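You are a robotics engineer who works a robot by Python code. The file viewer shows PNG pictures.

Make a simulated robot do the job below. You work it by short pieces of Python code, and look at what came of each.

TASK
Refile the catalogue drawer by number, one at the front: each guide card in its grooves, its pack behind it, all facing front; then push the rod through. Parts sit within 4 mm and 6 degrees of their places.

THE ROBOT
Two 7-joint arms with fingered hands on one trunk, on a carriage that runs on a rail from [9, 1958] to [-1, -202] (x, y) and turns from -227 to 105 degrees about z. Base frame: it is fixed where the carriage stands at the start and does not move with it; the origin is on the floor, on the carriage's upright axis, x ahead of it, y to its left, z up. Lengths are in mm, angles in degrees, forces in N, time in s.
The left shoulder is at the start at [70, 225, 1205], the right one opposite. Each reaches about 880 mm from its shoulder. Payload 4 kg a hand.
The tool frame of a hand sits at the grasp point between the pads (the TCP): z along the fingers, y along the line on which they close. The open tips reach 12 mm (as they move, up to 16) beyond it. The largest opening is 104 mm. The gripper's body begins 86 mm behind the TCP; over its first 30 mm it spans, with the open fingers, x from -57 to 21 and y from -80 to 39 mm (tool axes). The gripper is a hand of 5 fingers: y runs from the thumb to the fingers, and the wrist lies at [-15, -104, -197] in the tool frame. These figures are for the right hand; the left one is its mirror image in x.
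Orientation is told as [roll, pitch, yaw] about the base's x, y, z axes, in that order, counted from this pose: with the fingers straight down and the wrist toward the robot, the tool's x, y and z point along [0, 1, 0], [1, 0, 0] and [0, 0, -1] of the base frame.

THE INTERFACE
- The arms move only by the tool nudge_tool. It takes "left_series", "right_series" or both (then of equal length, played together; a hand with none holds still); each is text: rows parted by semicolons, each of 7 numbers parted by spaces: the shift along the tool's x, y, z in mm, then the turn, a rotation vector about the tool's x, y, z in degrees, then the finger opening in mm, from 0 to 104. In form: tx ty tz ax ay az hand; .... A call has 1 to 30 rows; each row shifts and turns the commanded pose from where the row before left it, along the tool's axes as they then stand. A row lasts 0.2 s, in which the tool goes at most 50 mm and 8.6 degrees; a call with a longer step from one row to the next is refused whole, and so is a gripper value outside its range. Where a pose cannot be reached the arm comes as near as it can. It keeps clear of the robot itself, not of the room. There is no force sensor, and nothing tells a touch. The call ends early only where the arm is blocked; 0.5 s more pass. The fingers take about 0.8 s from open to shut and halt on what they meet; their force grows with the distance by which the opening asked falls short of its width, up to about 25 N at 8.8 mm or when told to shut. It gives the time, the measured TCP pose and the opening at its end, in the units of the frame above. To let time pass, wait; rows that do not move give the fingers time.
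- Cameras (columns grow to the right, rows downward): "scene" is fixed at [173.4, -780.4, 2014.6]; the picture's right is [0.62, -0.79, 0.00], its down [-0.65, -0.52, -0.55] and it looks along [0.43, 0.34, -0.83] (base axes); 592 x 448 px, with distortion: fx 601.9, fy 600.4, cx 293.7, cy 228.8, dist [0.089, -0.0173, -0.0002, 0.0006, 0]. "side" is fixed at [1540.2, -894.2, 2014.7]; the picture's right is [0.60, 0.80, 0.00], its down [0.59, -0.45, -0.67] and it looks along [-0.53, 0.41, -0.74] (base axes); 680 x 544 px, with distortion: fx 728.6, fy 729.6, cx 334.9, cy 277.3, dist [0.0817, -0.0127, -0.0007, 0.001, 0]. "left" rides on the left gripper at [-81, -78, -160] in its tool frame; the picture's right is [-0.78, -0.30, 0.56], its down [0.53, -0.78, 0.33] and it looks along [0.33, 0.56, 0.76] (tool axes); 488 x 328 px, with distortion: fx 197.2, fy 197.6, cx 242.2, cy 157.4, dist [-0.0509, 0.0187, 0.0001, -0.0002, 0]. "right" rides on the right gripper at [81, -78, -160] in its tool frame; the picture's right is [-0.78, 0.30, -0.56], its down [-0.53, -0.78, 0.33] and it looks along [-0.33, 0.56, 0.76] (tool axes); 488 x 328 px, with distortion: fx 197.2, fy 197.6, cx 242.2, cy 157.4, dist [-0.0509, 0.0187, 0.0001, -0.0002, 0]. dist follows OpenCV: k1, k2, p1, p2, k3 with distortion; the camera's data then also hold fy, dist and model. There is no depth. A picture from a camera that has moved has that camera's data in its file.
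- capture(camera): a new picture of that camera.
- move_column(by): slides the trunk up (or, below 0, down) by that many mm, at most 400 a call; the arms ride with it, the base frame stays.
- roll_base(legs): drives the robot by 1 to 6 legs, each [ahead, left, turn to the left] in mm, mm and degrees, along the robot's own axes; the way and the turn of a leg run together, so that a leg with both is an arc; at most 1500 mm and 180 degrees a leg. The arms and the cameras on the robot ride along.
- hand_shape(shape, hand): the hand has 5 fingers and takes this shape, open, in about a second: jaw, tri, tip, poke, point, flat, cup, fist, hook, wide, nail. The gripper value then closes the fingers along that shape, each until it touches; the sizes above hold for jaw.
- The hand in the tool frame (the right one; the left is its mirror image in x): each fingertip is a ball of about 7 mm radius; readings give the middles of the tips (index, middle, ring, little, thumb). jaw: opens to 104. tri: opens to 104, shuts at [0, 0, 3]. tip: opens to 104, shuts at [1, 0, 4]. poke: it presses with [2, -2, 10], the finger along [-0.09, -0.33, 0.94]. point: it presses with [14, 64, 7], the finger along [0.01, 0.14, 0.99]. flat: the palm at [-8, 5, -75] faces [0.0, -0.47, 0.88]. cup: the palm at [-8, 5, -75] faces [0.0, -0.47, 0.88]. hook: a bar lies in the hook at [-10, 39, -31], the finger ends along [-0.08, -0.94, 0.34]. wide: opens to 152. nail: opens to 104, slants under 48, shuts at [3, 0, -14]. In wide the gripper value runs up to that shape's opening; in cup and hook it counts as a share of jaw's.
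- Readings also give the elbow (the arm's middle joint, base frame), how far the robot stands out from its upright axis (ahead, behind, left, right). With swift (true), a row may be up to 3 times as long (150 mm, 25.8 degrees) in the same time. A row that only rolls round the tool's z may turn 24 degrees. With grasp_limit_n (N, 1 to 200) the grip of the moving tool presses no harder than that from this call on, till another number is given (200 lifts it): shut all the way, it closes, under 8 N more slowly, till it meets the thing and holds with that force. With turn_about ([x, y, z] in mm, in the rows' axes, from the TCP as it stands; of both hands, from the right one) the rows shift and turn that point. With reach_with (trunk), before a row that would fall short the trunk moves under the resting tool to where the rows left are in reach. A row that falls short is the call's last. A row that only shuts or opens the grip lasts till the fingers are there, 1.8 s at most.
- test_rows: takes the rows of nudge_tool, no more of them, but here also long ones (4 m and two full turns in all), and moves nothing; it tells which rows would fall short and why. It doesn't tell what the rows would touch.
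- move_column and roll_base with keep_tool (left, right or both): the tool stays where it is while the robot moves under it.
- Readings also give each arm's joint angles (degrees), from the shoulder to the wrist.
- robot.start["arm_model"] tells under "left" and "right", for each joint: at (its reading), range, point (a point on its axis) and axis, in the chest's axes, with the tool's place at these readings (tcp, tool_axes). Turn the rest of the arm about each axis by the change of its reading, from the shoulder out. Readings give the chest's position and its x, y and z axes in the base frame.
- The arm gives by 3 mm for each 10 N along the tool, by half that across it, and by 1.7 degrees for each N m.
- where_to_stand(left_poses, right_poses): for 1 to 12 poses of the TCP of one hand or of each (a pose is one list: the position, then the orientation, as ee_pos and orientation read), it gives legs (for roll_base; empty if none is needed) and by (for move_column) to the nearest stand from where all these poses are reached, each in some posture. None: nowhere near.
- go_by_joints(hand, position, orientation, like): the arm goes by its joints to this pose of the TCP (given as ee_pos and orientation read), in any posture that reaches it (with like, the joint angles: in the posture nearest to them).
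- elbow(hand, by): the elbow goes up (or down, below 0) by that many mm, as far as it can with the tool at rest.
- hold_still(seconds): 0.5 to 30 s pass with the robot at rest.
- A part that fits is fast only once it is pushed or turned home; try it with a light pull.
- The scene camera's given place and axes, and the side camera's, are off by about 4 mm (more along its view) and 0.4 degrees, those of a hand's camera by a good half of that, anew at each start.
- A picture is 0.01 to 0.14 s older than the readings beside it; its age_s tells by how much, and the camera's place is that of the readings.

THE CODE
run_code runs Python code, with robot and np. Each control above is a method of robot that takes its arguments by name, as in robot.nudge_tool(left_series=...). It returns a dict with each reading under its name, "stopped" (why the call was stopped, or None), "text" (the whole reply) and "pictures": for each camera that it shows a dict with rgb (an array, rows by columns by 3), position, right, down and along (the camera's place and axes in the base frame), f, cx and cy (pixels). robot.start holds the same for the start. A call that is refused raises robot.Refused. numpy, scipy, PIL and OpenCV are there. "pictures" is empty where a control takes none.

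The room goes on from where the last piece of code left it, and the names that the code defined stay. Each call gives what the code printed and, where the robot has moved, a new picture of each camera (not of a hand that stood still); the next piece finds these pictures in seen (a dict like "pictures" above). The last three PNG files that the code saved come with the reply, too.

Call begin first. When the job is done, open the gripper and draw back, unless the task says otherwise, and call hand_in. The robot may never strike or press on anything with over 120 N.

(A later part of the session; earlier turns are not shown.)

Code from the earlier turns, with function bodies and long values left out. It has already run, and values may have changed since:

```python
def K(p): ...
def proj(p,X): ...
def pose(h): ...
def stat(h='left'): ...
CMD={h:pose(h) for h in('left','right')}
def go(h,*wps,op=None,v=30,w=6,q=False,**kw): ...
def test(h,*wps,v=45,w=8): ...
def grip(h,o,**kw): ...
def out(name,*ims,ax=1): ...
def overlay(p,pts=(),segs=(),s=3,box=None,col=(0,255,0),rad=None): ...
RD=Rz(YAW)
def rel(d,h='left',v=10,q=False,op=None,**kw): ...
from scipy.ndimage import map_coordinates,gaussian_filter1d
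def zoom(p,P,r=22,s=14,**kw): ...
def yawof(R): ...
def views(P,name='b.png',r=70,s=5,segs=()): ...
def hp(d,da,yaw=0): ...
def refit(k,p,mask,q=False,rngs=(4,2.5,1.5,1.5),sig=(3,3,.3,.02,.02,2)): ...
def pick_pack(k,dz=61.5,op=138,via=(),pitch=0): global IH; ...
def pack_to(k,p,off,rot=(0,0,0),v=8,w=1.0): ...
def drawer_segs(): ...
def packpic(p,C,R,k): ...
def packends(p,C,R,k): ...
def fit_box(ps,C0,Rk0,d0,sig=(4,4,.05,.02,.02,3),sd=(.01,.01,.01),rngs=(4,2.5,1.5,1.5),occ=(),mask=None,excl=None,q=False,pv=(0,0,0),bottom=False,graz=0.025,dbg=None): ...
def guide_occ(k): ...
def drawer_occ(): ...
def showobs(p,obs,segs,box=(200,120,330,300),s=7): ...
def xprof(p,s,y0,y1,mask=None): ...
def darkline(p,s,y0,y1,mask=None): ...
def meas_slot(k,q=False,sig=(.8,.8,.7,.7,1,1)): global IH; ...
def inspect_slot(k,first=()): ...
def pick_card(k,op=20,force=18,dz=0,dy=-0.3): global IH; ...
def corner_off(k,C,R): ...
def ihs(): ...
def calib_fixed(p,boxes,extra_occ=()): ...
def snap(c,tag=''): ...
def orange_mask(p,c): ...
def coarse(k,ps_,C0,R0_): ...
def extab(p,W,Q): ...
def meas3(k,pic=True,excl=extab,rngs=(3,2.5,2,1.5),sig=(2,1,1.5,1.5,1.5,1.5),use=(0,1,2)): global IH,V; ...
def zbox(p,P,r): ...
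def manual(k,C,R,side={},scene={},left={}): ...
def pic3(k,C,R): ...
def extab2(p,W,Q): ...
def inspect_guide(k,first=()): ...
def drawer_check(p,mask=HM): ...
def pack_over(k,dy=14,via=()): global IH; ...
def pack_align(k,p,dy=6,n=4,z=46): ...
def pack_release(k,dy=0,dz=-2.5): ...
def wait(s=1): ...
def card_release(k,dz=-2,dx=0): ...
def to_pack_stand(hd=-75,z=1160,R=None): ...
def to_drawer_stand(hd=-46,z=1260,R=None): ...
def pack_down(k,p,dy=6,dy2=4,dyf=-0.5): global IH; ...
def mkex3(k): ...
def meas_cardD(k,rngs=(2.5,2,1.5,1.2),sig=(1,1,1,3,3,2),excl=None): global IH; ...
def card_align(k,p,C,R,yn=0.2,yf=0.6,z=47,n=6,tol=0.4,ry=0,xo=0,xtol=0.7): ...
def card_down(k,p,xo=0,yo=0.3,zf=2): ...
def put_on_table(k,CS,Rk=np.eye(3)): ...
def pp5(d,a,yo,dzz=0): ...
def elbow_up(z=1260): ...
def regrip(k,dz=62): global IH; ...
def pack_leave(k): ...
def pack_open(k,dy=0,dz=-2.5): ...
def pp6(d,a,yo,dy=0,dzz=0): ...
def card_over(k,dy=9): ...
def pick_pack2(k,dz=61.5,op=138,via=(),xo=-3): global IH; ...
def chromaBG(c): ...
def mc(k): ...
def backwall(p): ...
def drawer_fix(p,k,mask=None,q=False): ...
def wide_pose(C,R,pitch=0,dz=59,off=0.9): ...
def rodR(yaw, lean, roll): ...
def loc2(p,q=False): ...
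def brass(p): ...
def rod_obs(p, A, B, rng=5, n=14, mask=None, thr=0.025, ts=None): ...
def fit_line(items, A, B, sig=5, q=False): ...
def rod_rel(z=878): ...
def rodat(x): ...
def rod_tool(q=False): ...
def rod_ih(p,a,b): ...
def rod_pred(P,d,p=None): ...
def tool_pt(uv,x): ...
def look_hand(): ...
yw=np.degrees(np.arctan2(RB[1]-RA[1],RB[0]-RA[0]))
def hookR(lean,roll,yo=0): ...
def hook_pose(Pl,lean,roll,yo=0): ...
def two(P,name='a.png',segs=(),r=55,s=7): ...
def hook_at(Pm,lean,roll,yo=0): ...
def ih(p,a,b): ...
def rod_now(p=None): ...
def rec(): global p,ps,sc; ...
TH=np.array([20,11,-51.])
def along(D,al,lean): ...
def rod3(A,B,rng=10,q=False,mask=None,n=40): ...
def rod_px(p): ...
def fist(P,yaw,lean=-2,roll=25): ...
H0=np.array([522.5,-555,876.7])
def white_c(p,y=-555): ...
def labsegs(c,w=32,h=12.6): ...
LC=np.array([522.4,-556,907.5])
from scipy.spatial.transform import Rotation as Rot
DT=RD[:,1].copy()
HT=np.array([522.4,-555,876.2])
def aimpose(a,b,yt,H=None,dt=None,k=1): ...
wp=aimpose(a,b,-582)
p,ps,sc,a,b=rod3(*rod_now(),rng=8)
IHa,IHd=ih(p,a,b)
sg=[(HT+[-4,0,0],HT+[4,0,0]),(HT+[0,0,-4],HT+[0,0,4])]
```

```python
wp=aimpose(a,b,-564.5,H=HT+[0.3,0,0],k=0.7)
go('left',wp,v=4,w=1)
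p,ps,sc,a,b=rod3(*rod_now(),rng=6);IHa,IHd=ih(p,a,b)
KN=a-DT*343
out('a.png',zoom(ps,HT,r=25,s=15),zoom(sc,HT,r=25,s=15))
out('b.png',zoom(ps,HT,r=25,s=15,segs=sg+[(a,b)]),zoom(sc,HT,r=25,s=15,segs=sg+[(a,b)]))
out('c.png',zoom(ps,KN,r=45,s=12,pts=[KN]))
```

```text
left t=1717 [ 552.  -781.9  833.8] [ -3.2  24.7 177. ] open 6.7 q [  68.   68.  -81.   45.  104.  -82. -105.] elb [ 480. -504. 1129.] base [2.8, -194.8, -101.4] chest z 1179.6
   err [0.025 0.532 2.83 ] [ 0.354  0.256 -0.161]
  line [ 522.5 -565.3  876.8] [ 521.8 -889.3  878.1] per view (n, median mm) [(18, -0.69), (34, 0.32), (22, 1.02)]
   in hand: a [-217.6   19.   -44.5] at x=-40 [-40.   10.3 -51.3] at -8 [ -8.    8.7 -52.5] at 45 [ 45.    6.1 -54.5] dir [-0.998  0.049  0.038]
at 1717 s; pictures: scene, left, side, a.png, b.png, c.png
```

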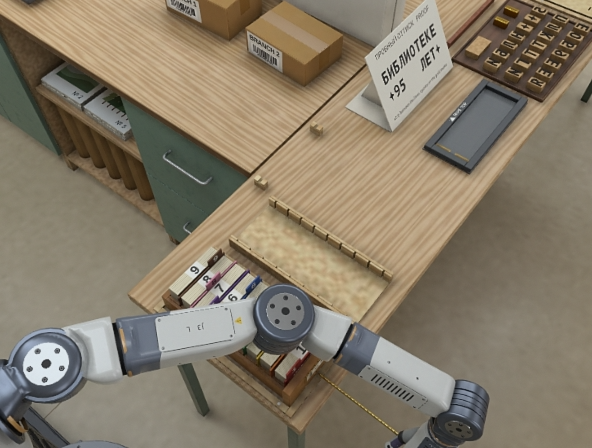

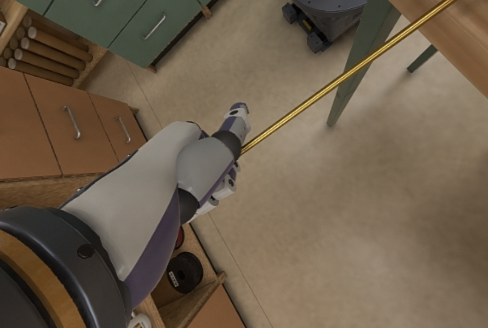

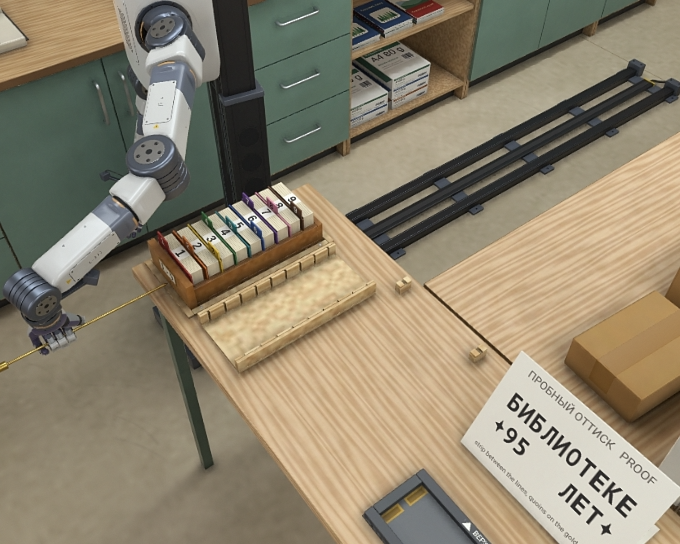

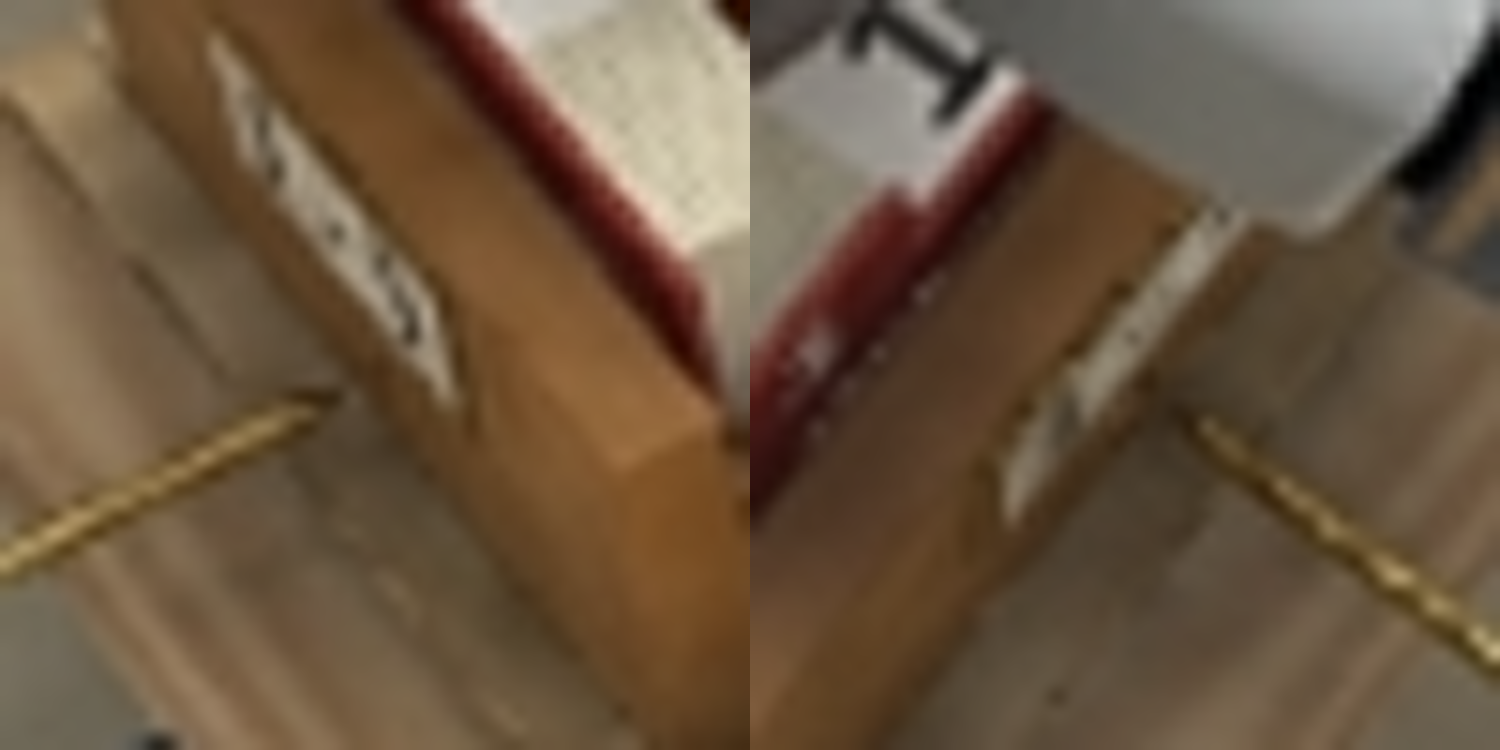

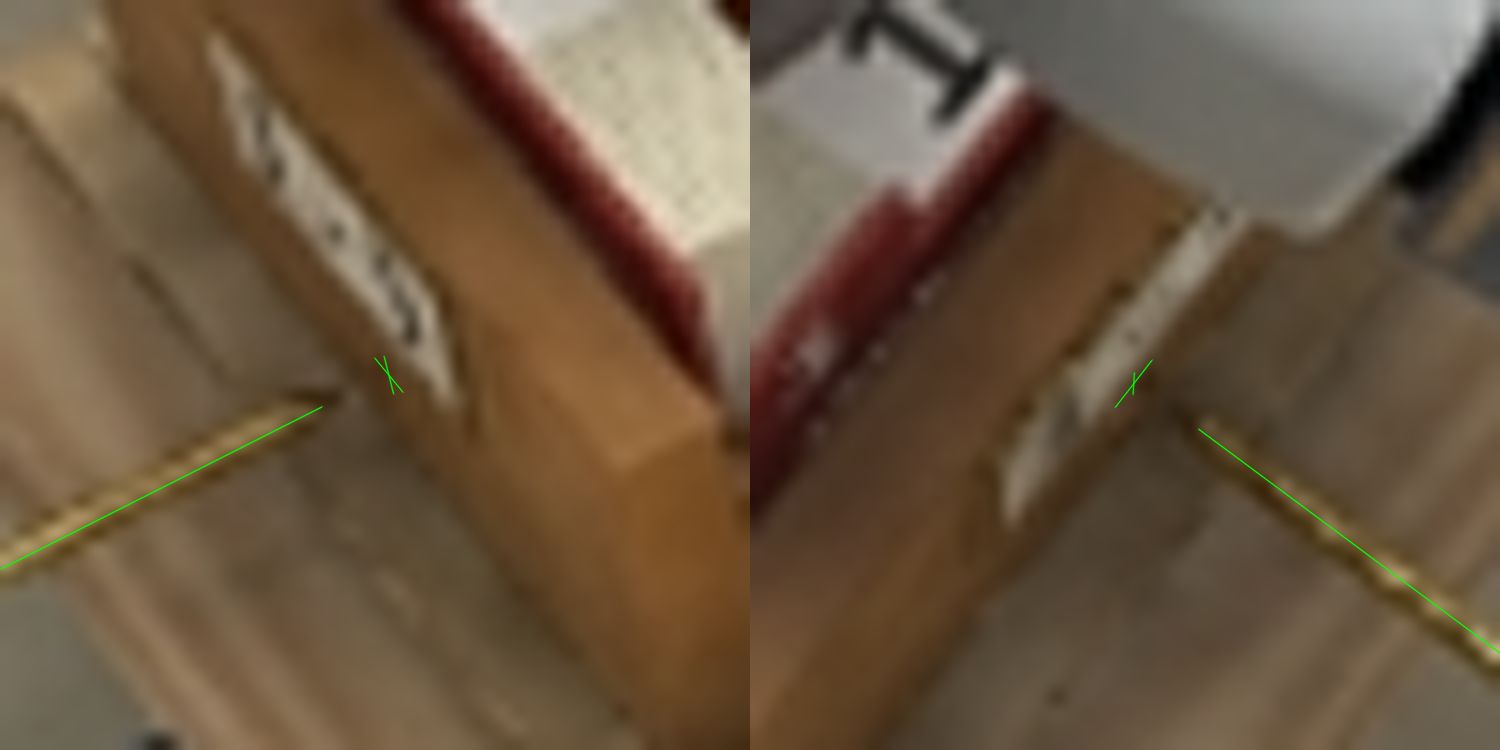

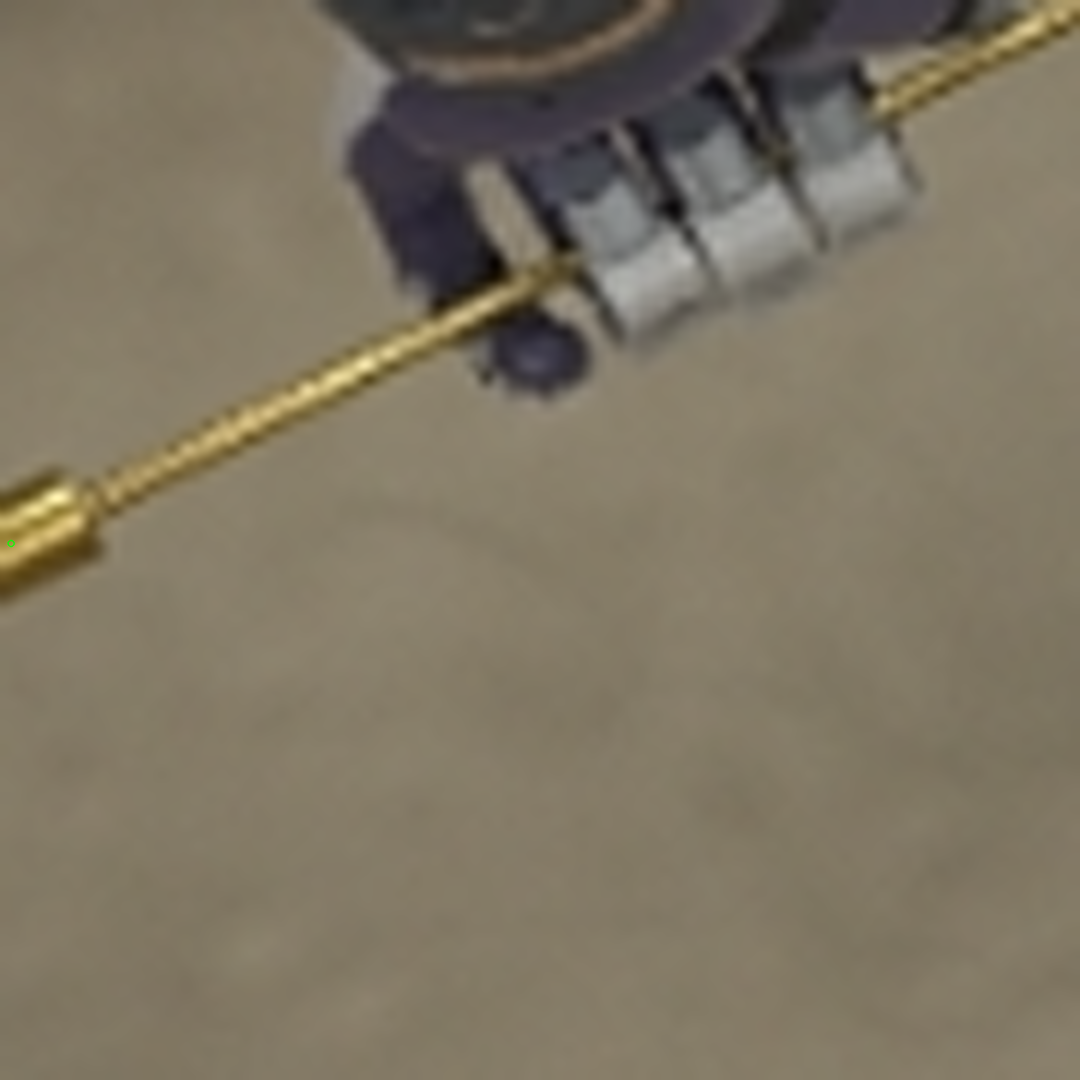

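```python
def knob_y(ps,a,b,y0,span=22):
    d=(a-b)/np.linalg.norm(a-b);ys=np.arange(y0-span,y0+span,0.25);P=a+np.outer((ys-a[1])/d[1],d)
    F=brass(ps);n=np.cross(d,a-ps['position']);n/=np.linalg.norm(n);pr=0
    for s in (-6,-5,5,6):
        U=proj(ps,P+n*s);pr=pr+map_coordinates(F,[U[:,1],U[:,0]],order=1,mode='nearest')
    g=-np.gradient(gaussian_filter1d(pr,6));return ys[g.argmax()],g.max()
def status(name=True,rng=6,y0=None):
    global p,ps,sc,a,b,KY
    p,ps,sc,a,b=rod3(*rod_now(),rng=rng)
    X,R=pose('left');ky,g=knob_y(ps,a,b,KY if y0 is None else y0);F=X+R@TH
    print('   knob front y %.1f (g %.3f)  fist'%(ky,g),F.round(1),'knob-fist %.1f'%(ky-F[1]),' rod_px',rod_px(p));KY=ky
    if name:
        out('a.png',zoom(ps,HT,r=25,s=15),zoom(sc,HT,r=25,s=15))
KY=-895
ky,g=knob_y(ps,a,b,KY);X,R=pose('left');print(ky,g,(X+R@TH),ky-(X+R@TH)[1],rod_px(p))
rel(DT*12+[0.2,0,-0.6],v=2)
status(y0=ky+6)
```

```text
-898.0 0.02372986 [ 520.043 -803.072  874.451] -94.92776848522703 [137.1  79.2  21.3]
left t=1719 [ 551.9 -770.5  832.5] [ -3.2  24.7 177. ] open 6.7 q [  67.   70.  -81.   50.  104.  -81. -104.] elb [ 490. -497. 1130.] base [2.8, -194.7, -101.4] chest z 1179.6
   err [-0.354 -0.068  2.13 ] [ 0.354  0.256 -0.161]
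  line [ 522.7 -553.8  875.9] [ 521.4 -877.8  876.8] per view (n, median mm) [(18, -0.3), (33, 0.18), (22, 0.43)]
   knob front y -886.0 (g 0.022)  fist [ 519.9 -791.7  873.2] knob-fist -94.3  rod_px [137.1  79.1  20.9]
at 1719 s; pictures: scene, left, side, a.png
```

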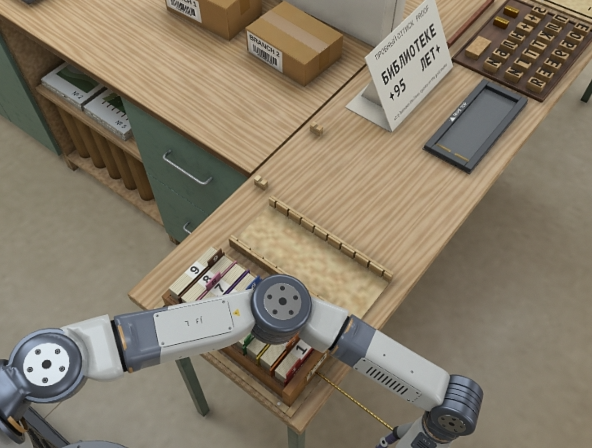

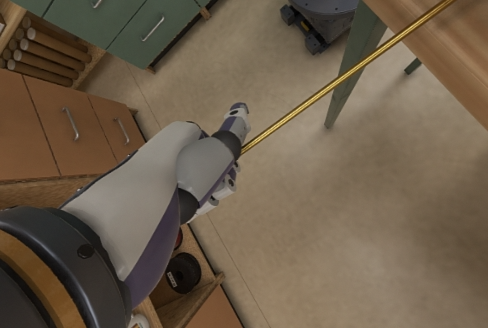

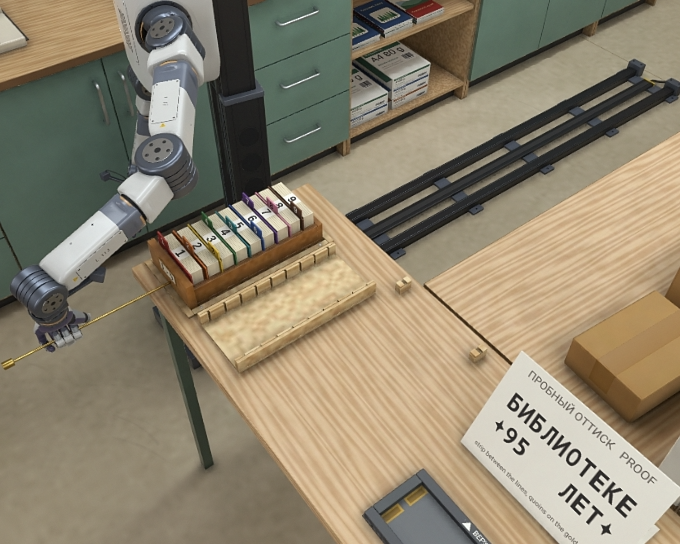

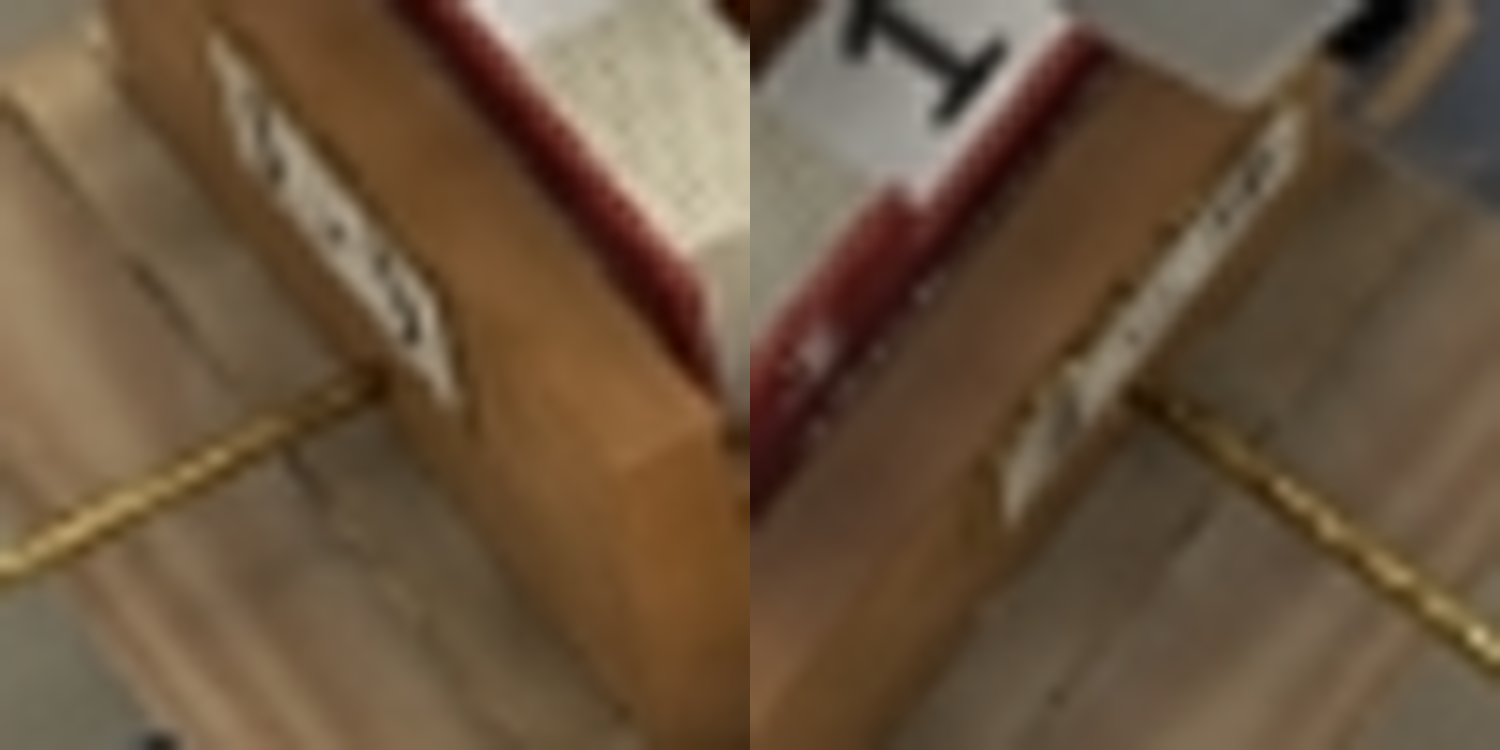

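```python
def step(n,d=8,tol=2.5,ref=-94.5):
    for i in range(n):
        rel(DT*d,v=2,q=True);status(y0=KY+d/2)
        X,R=pose('left');F=X+R@TH
        if KY-F[1]<ref-tol: print('slides');break
step(3)
```

```text
line [ 522.7 -545.2  875.9] [ 521.5 -869.2  874.8] per view (n, median mm) [(18, -0.2), (32, 0.15), (21, 0.3)]
   knob front y -877.0 (g 0.023)  fist [ 519.9 -783.1  872.8] knob-fist -93.9  rod_px [136.7  78.3  19.8]
  line [ 521.8 -537.6  875.6] [ 519.7 -861.6  873.4] per view (n, median mm) [(18, 0.07), (32, -0.06), (20, -0.14)]
   knob front y -869.0 (g 0.023)  fist [ 518.3 -775.5  871.5] knob-fist -93.5  rod_px [136.9  78.6  20.4]
  line [ 522.1 -528.   875.2] [ 520.  -852.   873.2] per view (n, median mm) [(18, 0.07), (30, -0.03), (19, -0.14)]
   knob front y -861.2 (g 0.025)  fist [ 519.1 -765.8  872.2] knob-fist -95.4  rod_px [137.   78.7  20.6]
at 1722 s; pictures: scene, left, side, a.png
```

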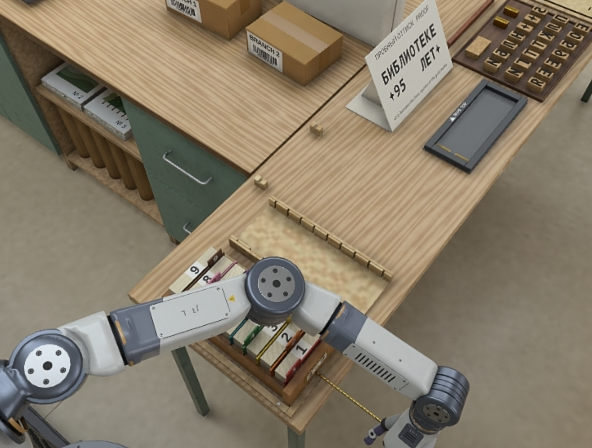

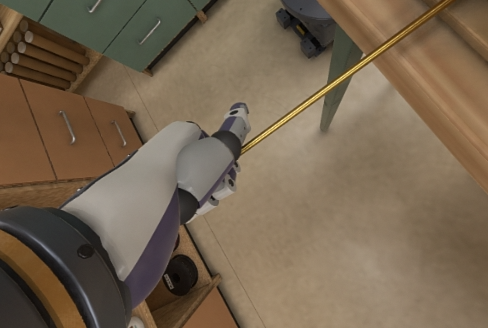

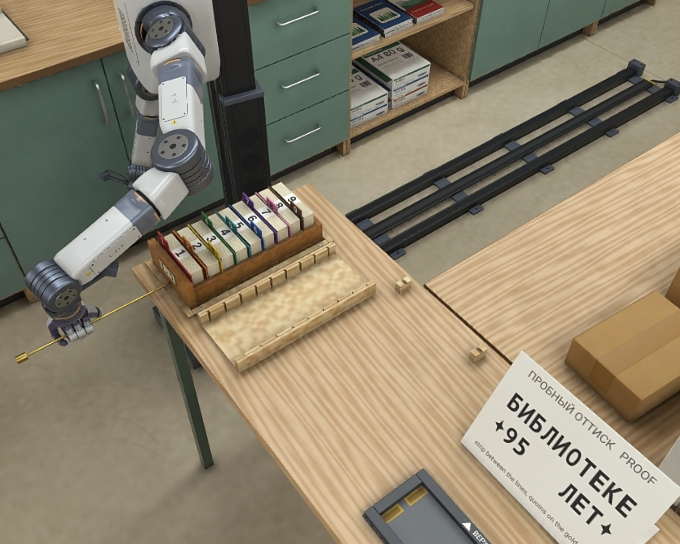

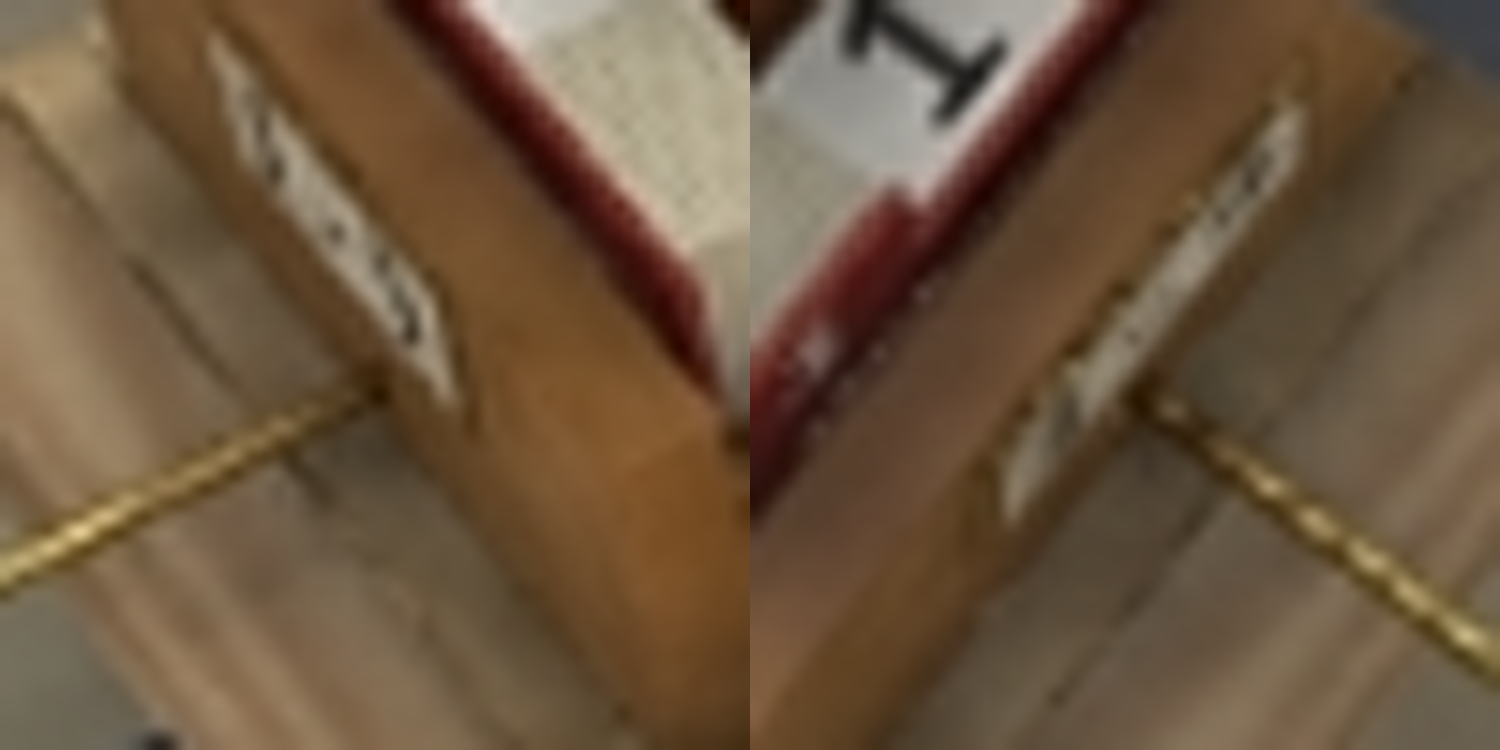

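```python
rel(DT*8+[0.3,0,1.5],v=2,q=True);status(y0=KY+4)
step(4)
```

```text
line [ 522.3 -519.2  876.1] [ 521.  -843.2  875.3] per view (n, median mm) [(18, 0.14), (29, -0.11), (18, -0.23)]
   knob front y -852.8 (g 0.019)  fist [ 519.9 -757.1  874.7] knob-fist -95.7  rod_px [136.8  78.5  20.2]
  line [ 522.3 -513.8  875.8] [ 520.2 -837.8  876.6] per view (n, median mm) [(17, -0.05), (28, 0.04), (17, 0.11)]
   knob front y -845.5 (g 0.024)  fist [ 519.2 -751.6  874.5] knob-fist -93.9  rod_px [137.1  79.1  21.2]
  line [ 522.7 -505.5  875.8] [ 521.5 -829.5  876.1] per view (n, median mm) [(17, -0.06), (27, 0.04), (16, 0.13)]
   knob front y -837.5 (g 0.023)  fist [ 519.8 -743.4  872.5] knob-fist -94.1  rod_px [136.8  78.4  20.3]
  line [ 522.7 -497.8  876. ] [ 520.6 -821.8  875.3] per view (n, median mm) [(16, -0.11), (27, 0.04), (15, 0.17)]
   knob front y -829.8 (g 0.022)  fist [ 519.7 -735.7  873.9] knob-fist -94.1  rod_px [137.   78.9  20.8]
  line [ 523.2 -488.3  876.3] [ 521.3 -812.3  874.8] per view (n, median mm) [(14, -0.25), (25, 0.15), (16, 0.34)]
   knob front y -820.8 (g 0.021)  fist [ 520.2 -726.2  871.8] knob-fist -94.6  rod_px [136.8  78.5  20.2]
at 1728 s; pictures: scene, left, side, a.png
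```

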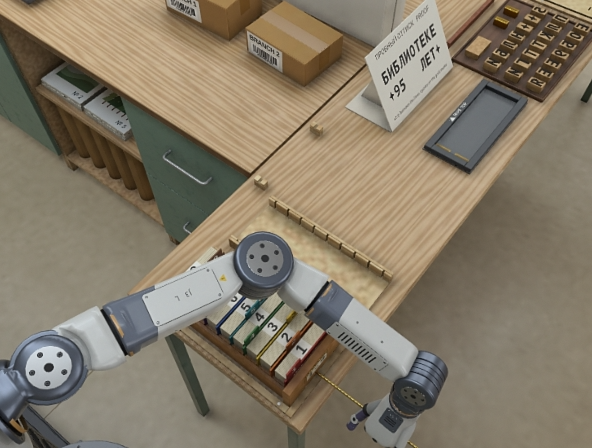

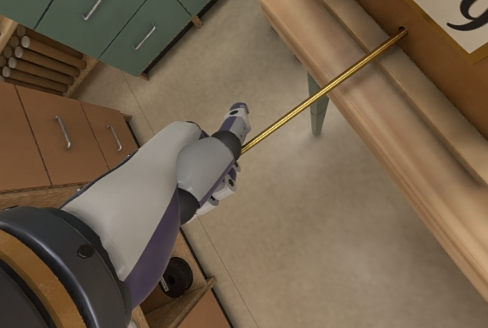

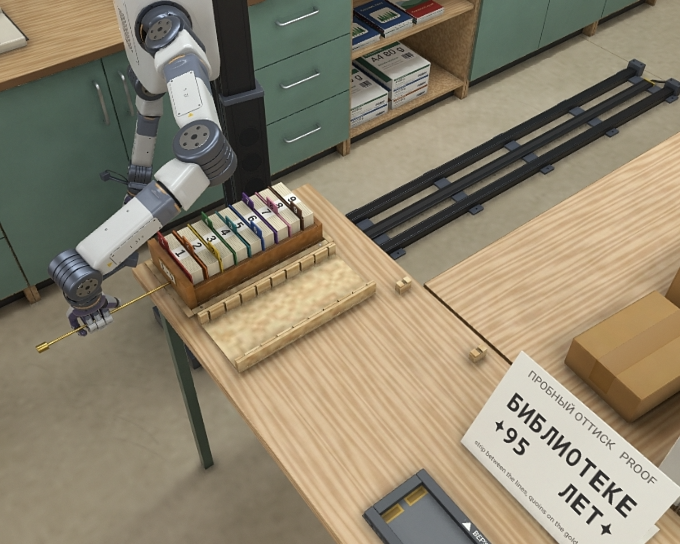

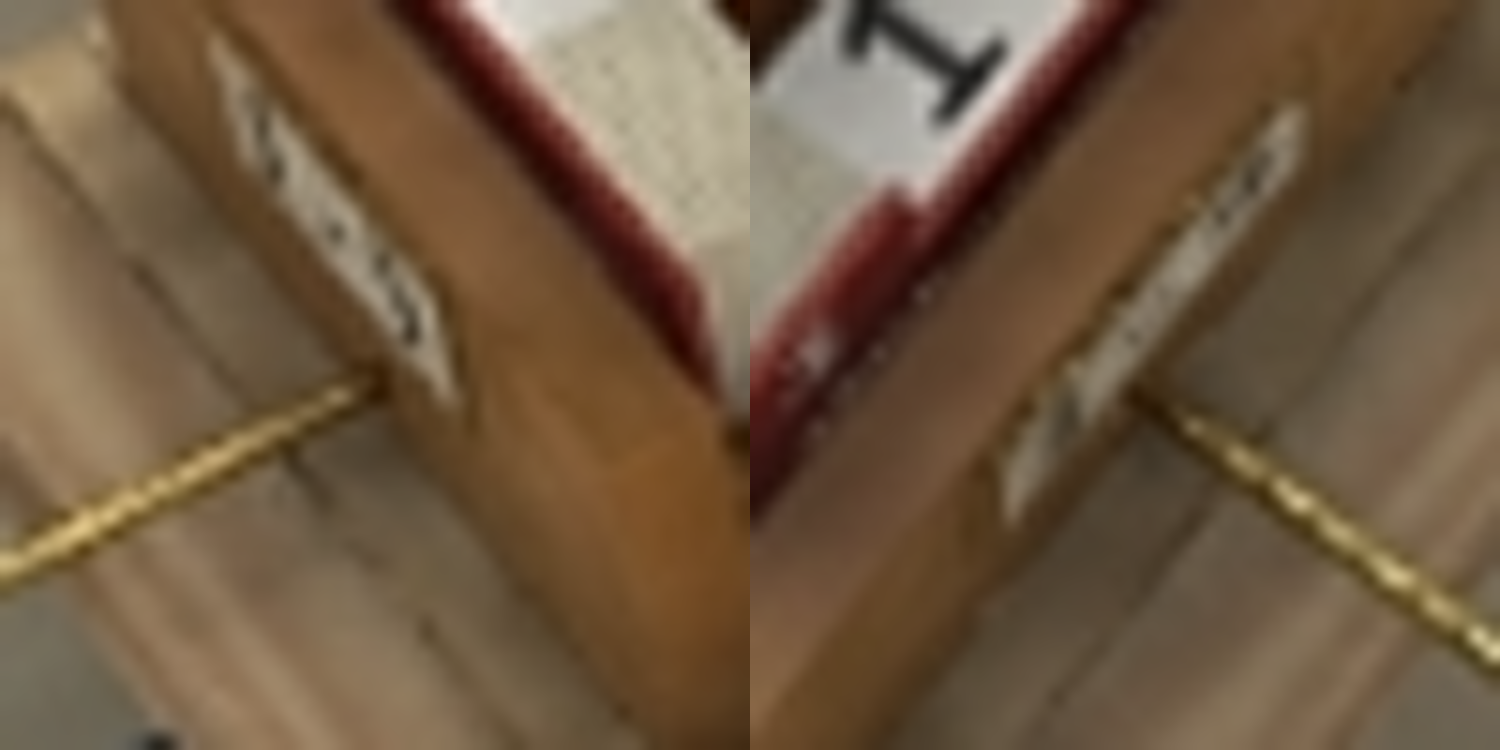

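```python
test('left',(CMD['left'][0]+DT*56,CMD['left'][1]))
step(5,d=9)
out('b.png',zoom(p,HT,r=40,s=14))
out('c.png',zoom(ps,[522,-420,930],r=110,s=6))
```

```text
every row is in reach
left fingertips at the last pose, as now bent (base frame): [[527.0, -644.0, 893.0], [526.0, -662.0, 895.0], [526.0, -679.0, 896.0], [527.0, -696.0, 864.0], [487.0, -610.0, 852.0]]
  line [ 523.1 -478.6  875.9] [ 520.3 -802.6  874.2] per view (n, median mm) [(14, 0.07), (24, -0.07), (15, -0.07)]
   knob front y -812.2 (g 0.021)  fist [ 519.4 -716.5  872.9] knob-fist -95.8  rod_px [137.   79.   21.1]
  line [ 522.8 -471.6  875.2] [ 520.2 -795.6  873.6] per view (n, median mm) [(12, -0.09), (24, 0.01), (15, 0.09)]
   knob front y -803.5 (g 0.023)  fist [ 519.6 -709.4  872.3] knob-fist -94.1  rod_px [137.   78.9  20.7]
  line [ 524.  -461.5  876.2] [ 520.6 -785.5  874.4] per view (n, median mm) [(11, -0.3), (22, 0.15), (16, 0.31)]
   knob front y -793.5 (g 0.020)  fist [ 520.3 -699.4  873.1] knob-fist -94.1  rod_px [137.   78.9  20.9]
  line [ 523.3 -452.9  875.8] [ 520.4 -776.9  873.6] per view (n, median mm) [(10, -0.04), (21, 0.02), (15, 0.04)]
   knob front y -784.8 (g 0.023)  fist [ 520.2 -690.7  872.5] knob-fist -94.0  rod_px [137.   78.8  20.1]
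  line [ 523.  -444.8  874.7] [ 520.  -768.8  873.6] per view (n, median mm) [(10, -0.14), (20, 0.02), (14, 0.15)]
   knob front y -776.8 (g 0.021)  fist [ 519.2 -682.7  870.6] knob-fist -94.1  rod_px [137.   78.8  19.7]
at 1735 s; pictures: scene, left, side, a.png, b.png, c.png
```

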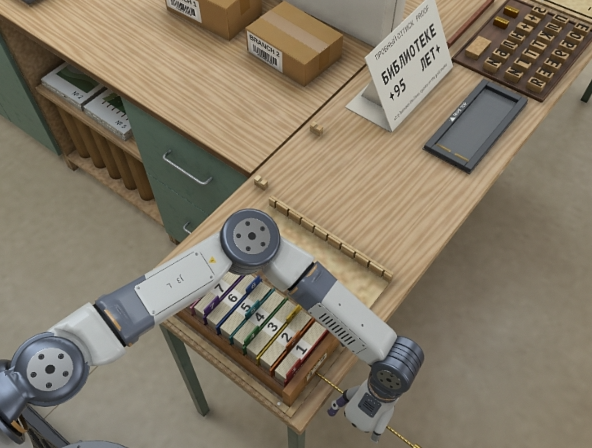

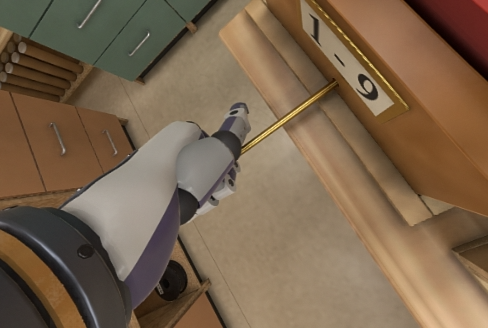

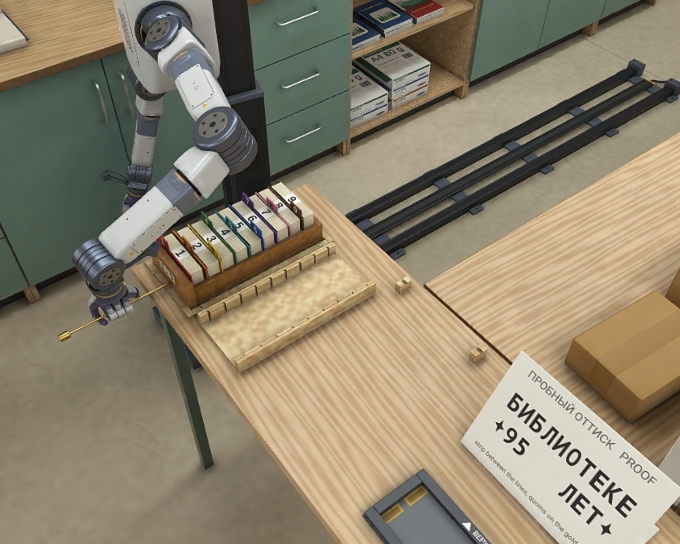

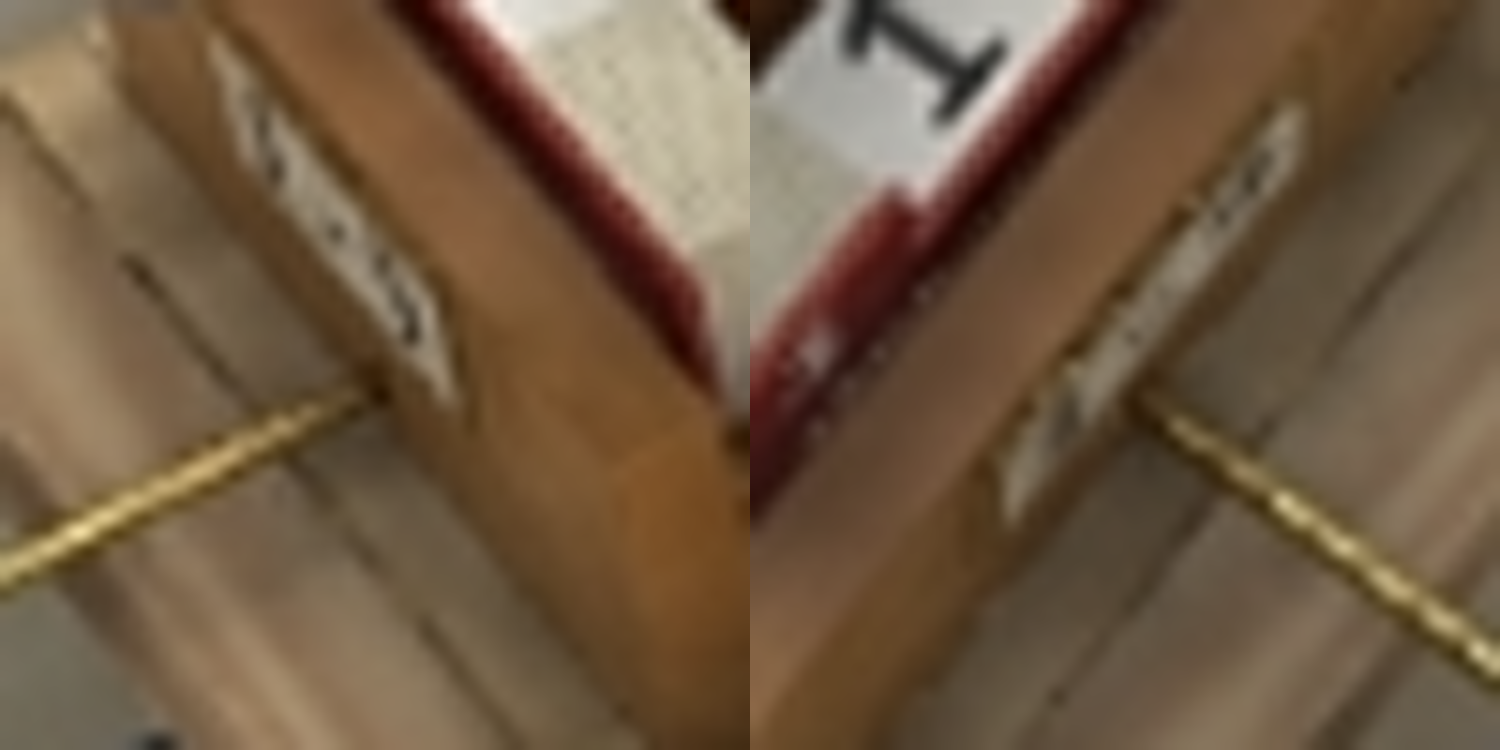

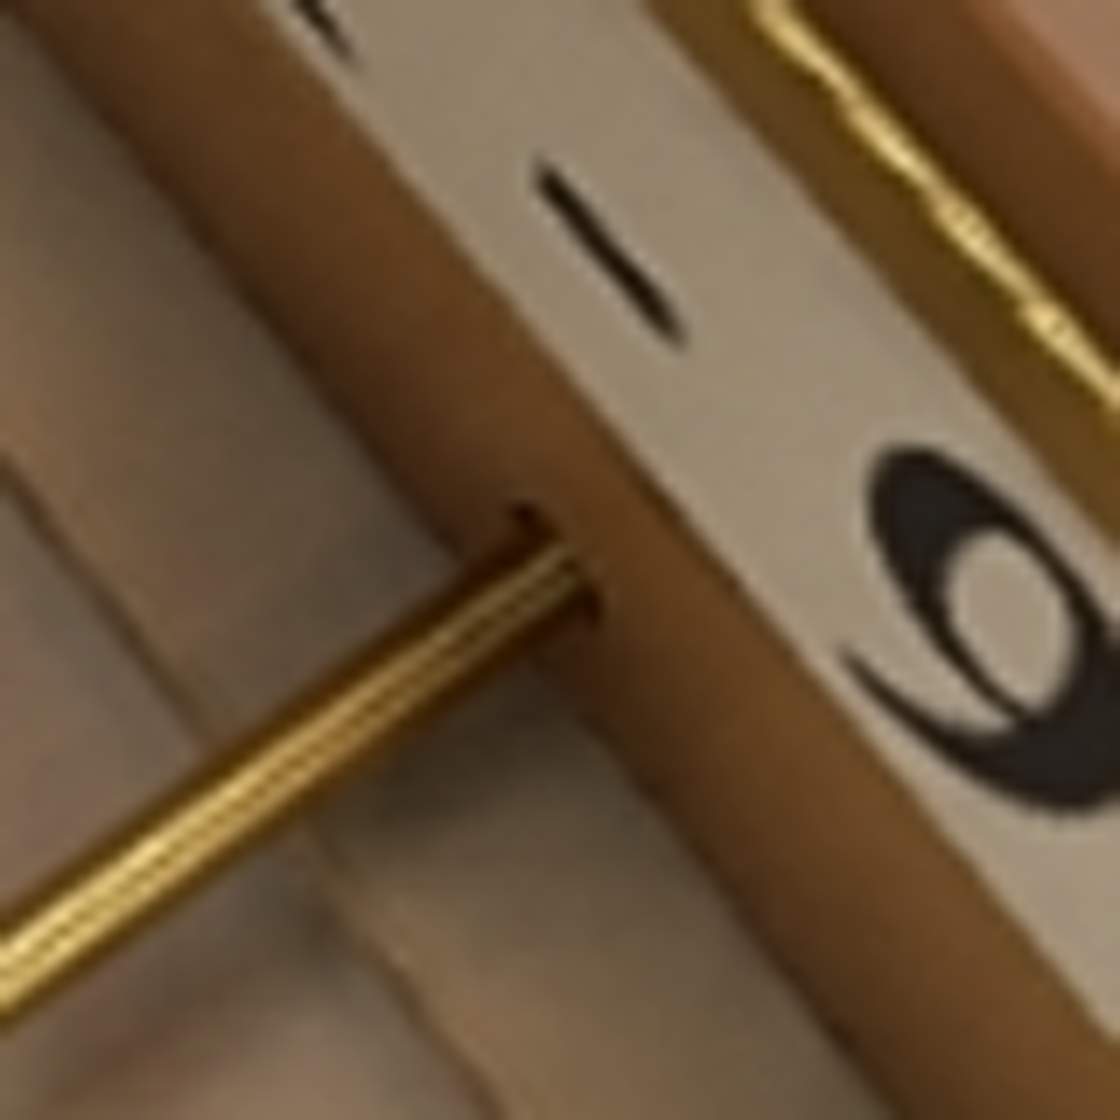

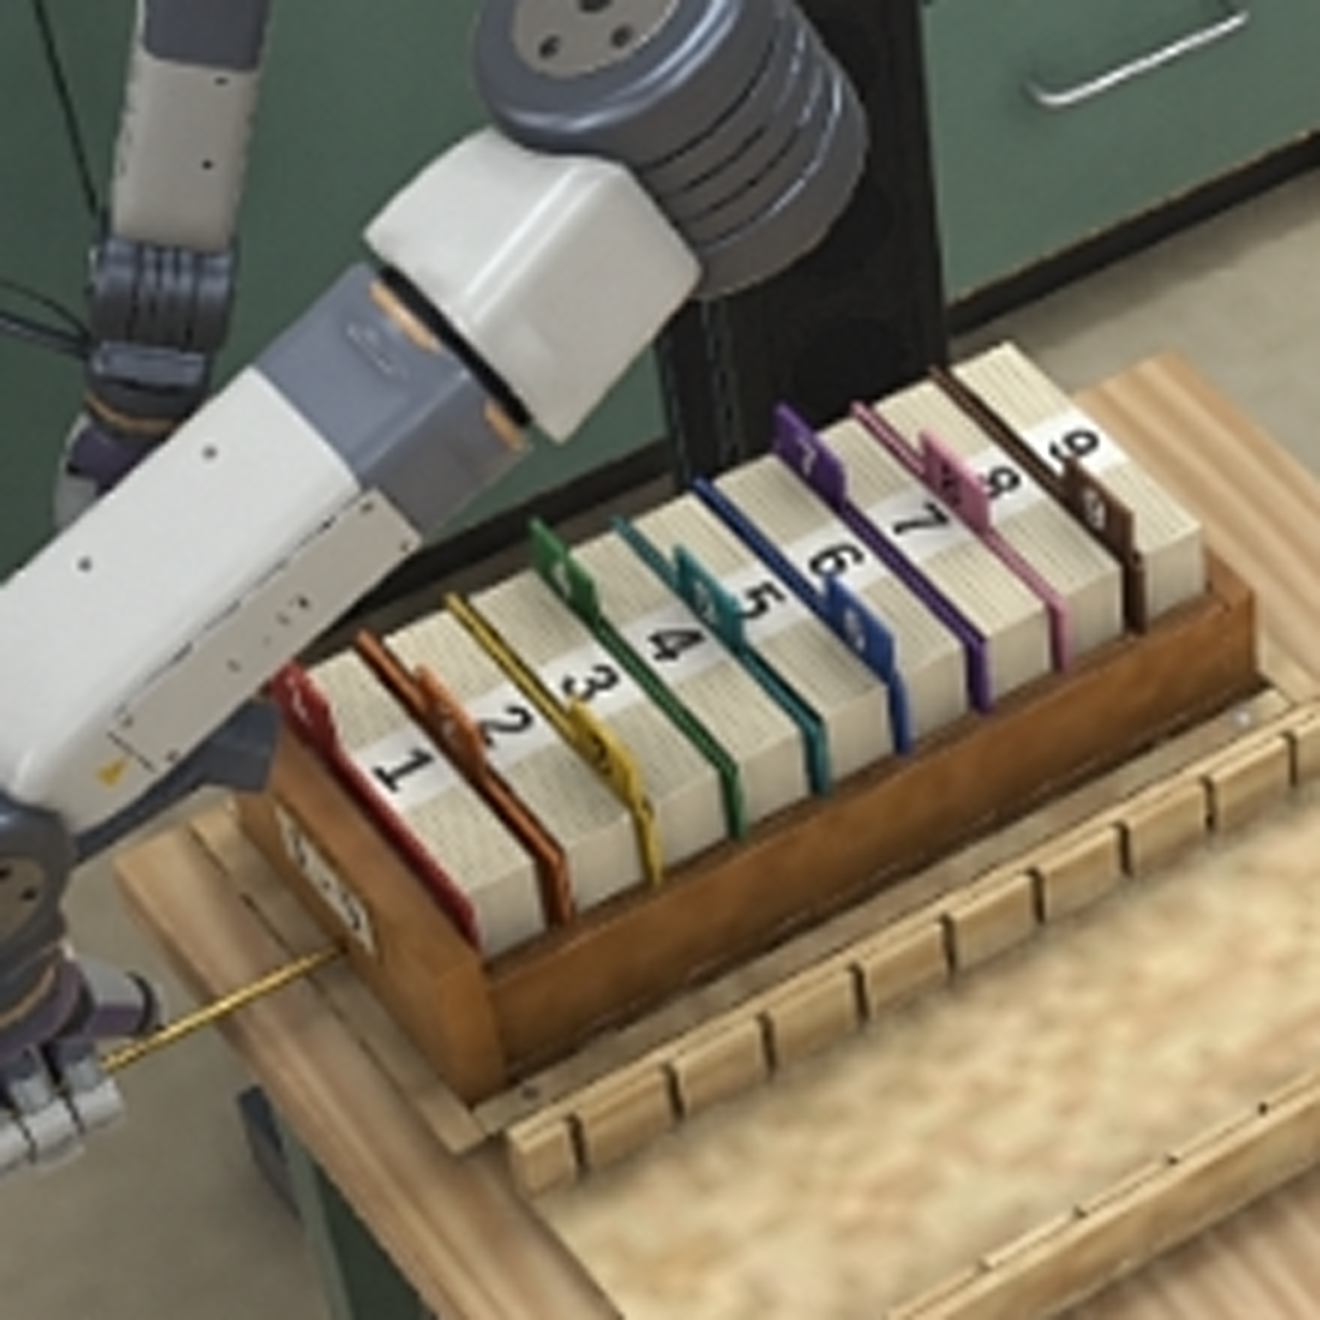

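```python
rel([0.5,0,1.5],v=2,q=True)
test('left',CMD['left'])
grip('left',22)
wait(0.6) if 'wait' in globals() else None
test('left',CMD['left'])
status()
out('b.png',zoom(ps,[521,-700,875],r=60,s=10))
out('c.png',overlay(p,s=3))
```

```text
every row is in reach
left fingertips at the last pose, as now bent (base frame): [[527.0, -655.0, 893.0], [526.0, -673.0, 895.0], [526.0, -690.0, 896.0], [527.0, -707.0, 864.0], [487.0, -621.0, 852.0]]
opening 7.0
every row is in reach
left fingertips at the last pose, as now bent (base frame): [[529.0, -655.0, 872.0], [530.0, -672.0, 868.0], [530.0, -689.0, 873.0], [529.0, -707.0, 882.0], [492.0, -611.0, 853.0]]
  line [ 522.9 -444.4  875.6] [ 514.8 -768.4  870.5] per view (n, median mm) [(9, 0.42), (24, -0.07), (13, -0.78)]
   knob front y -775.0 (g 0.022)  fist [ 520.2 -682.2  874.1] knob-fist -92.8  rod_px [133.4  77.4  24.8]
at 1736 s; pictures: scene, side, a.png, b.png, c.png
```

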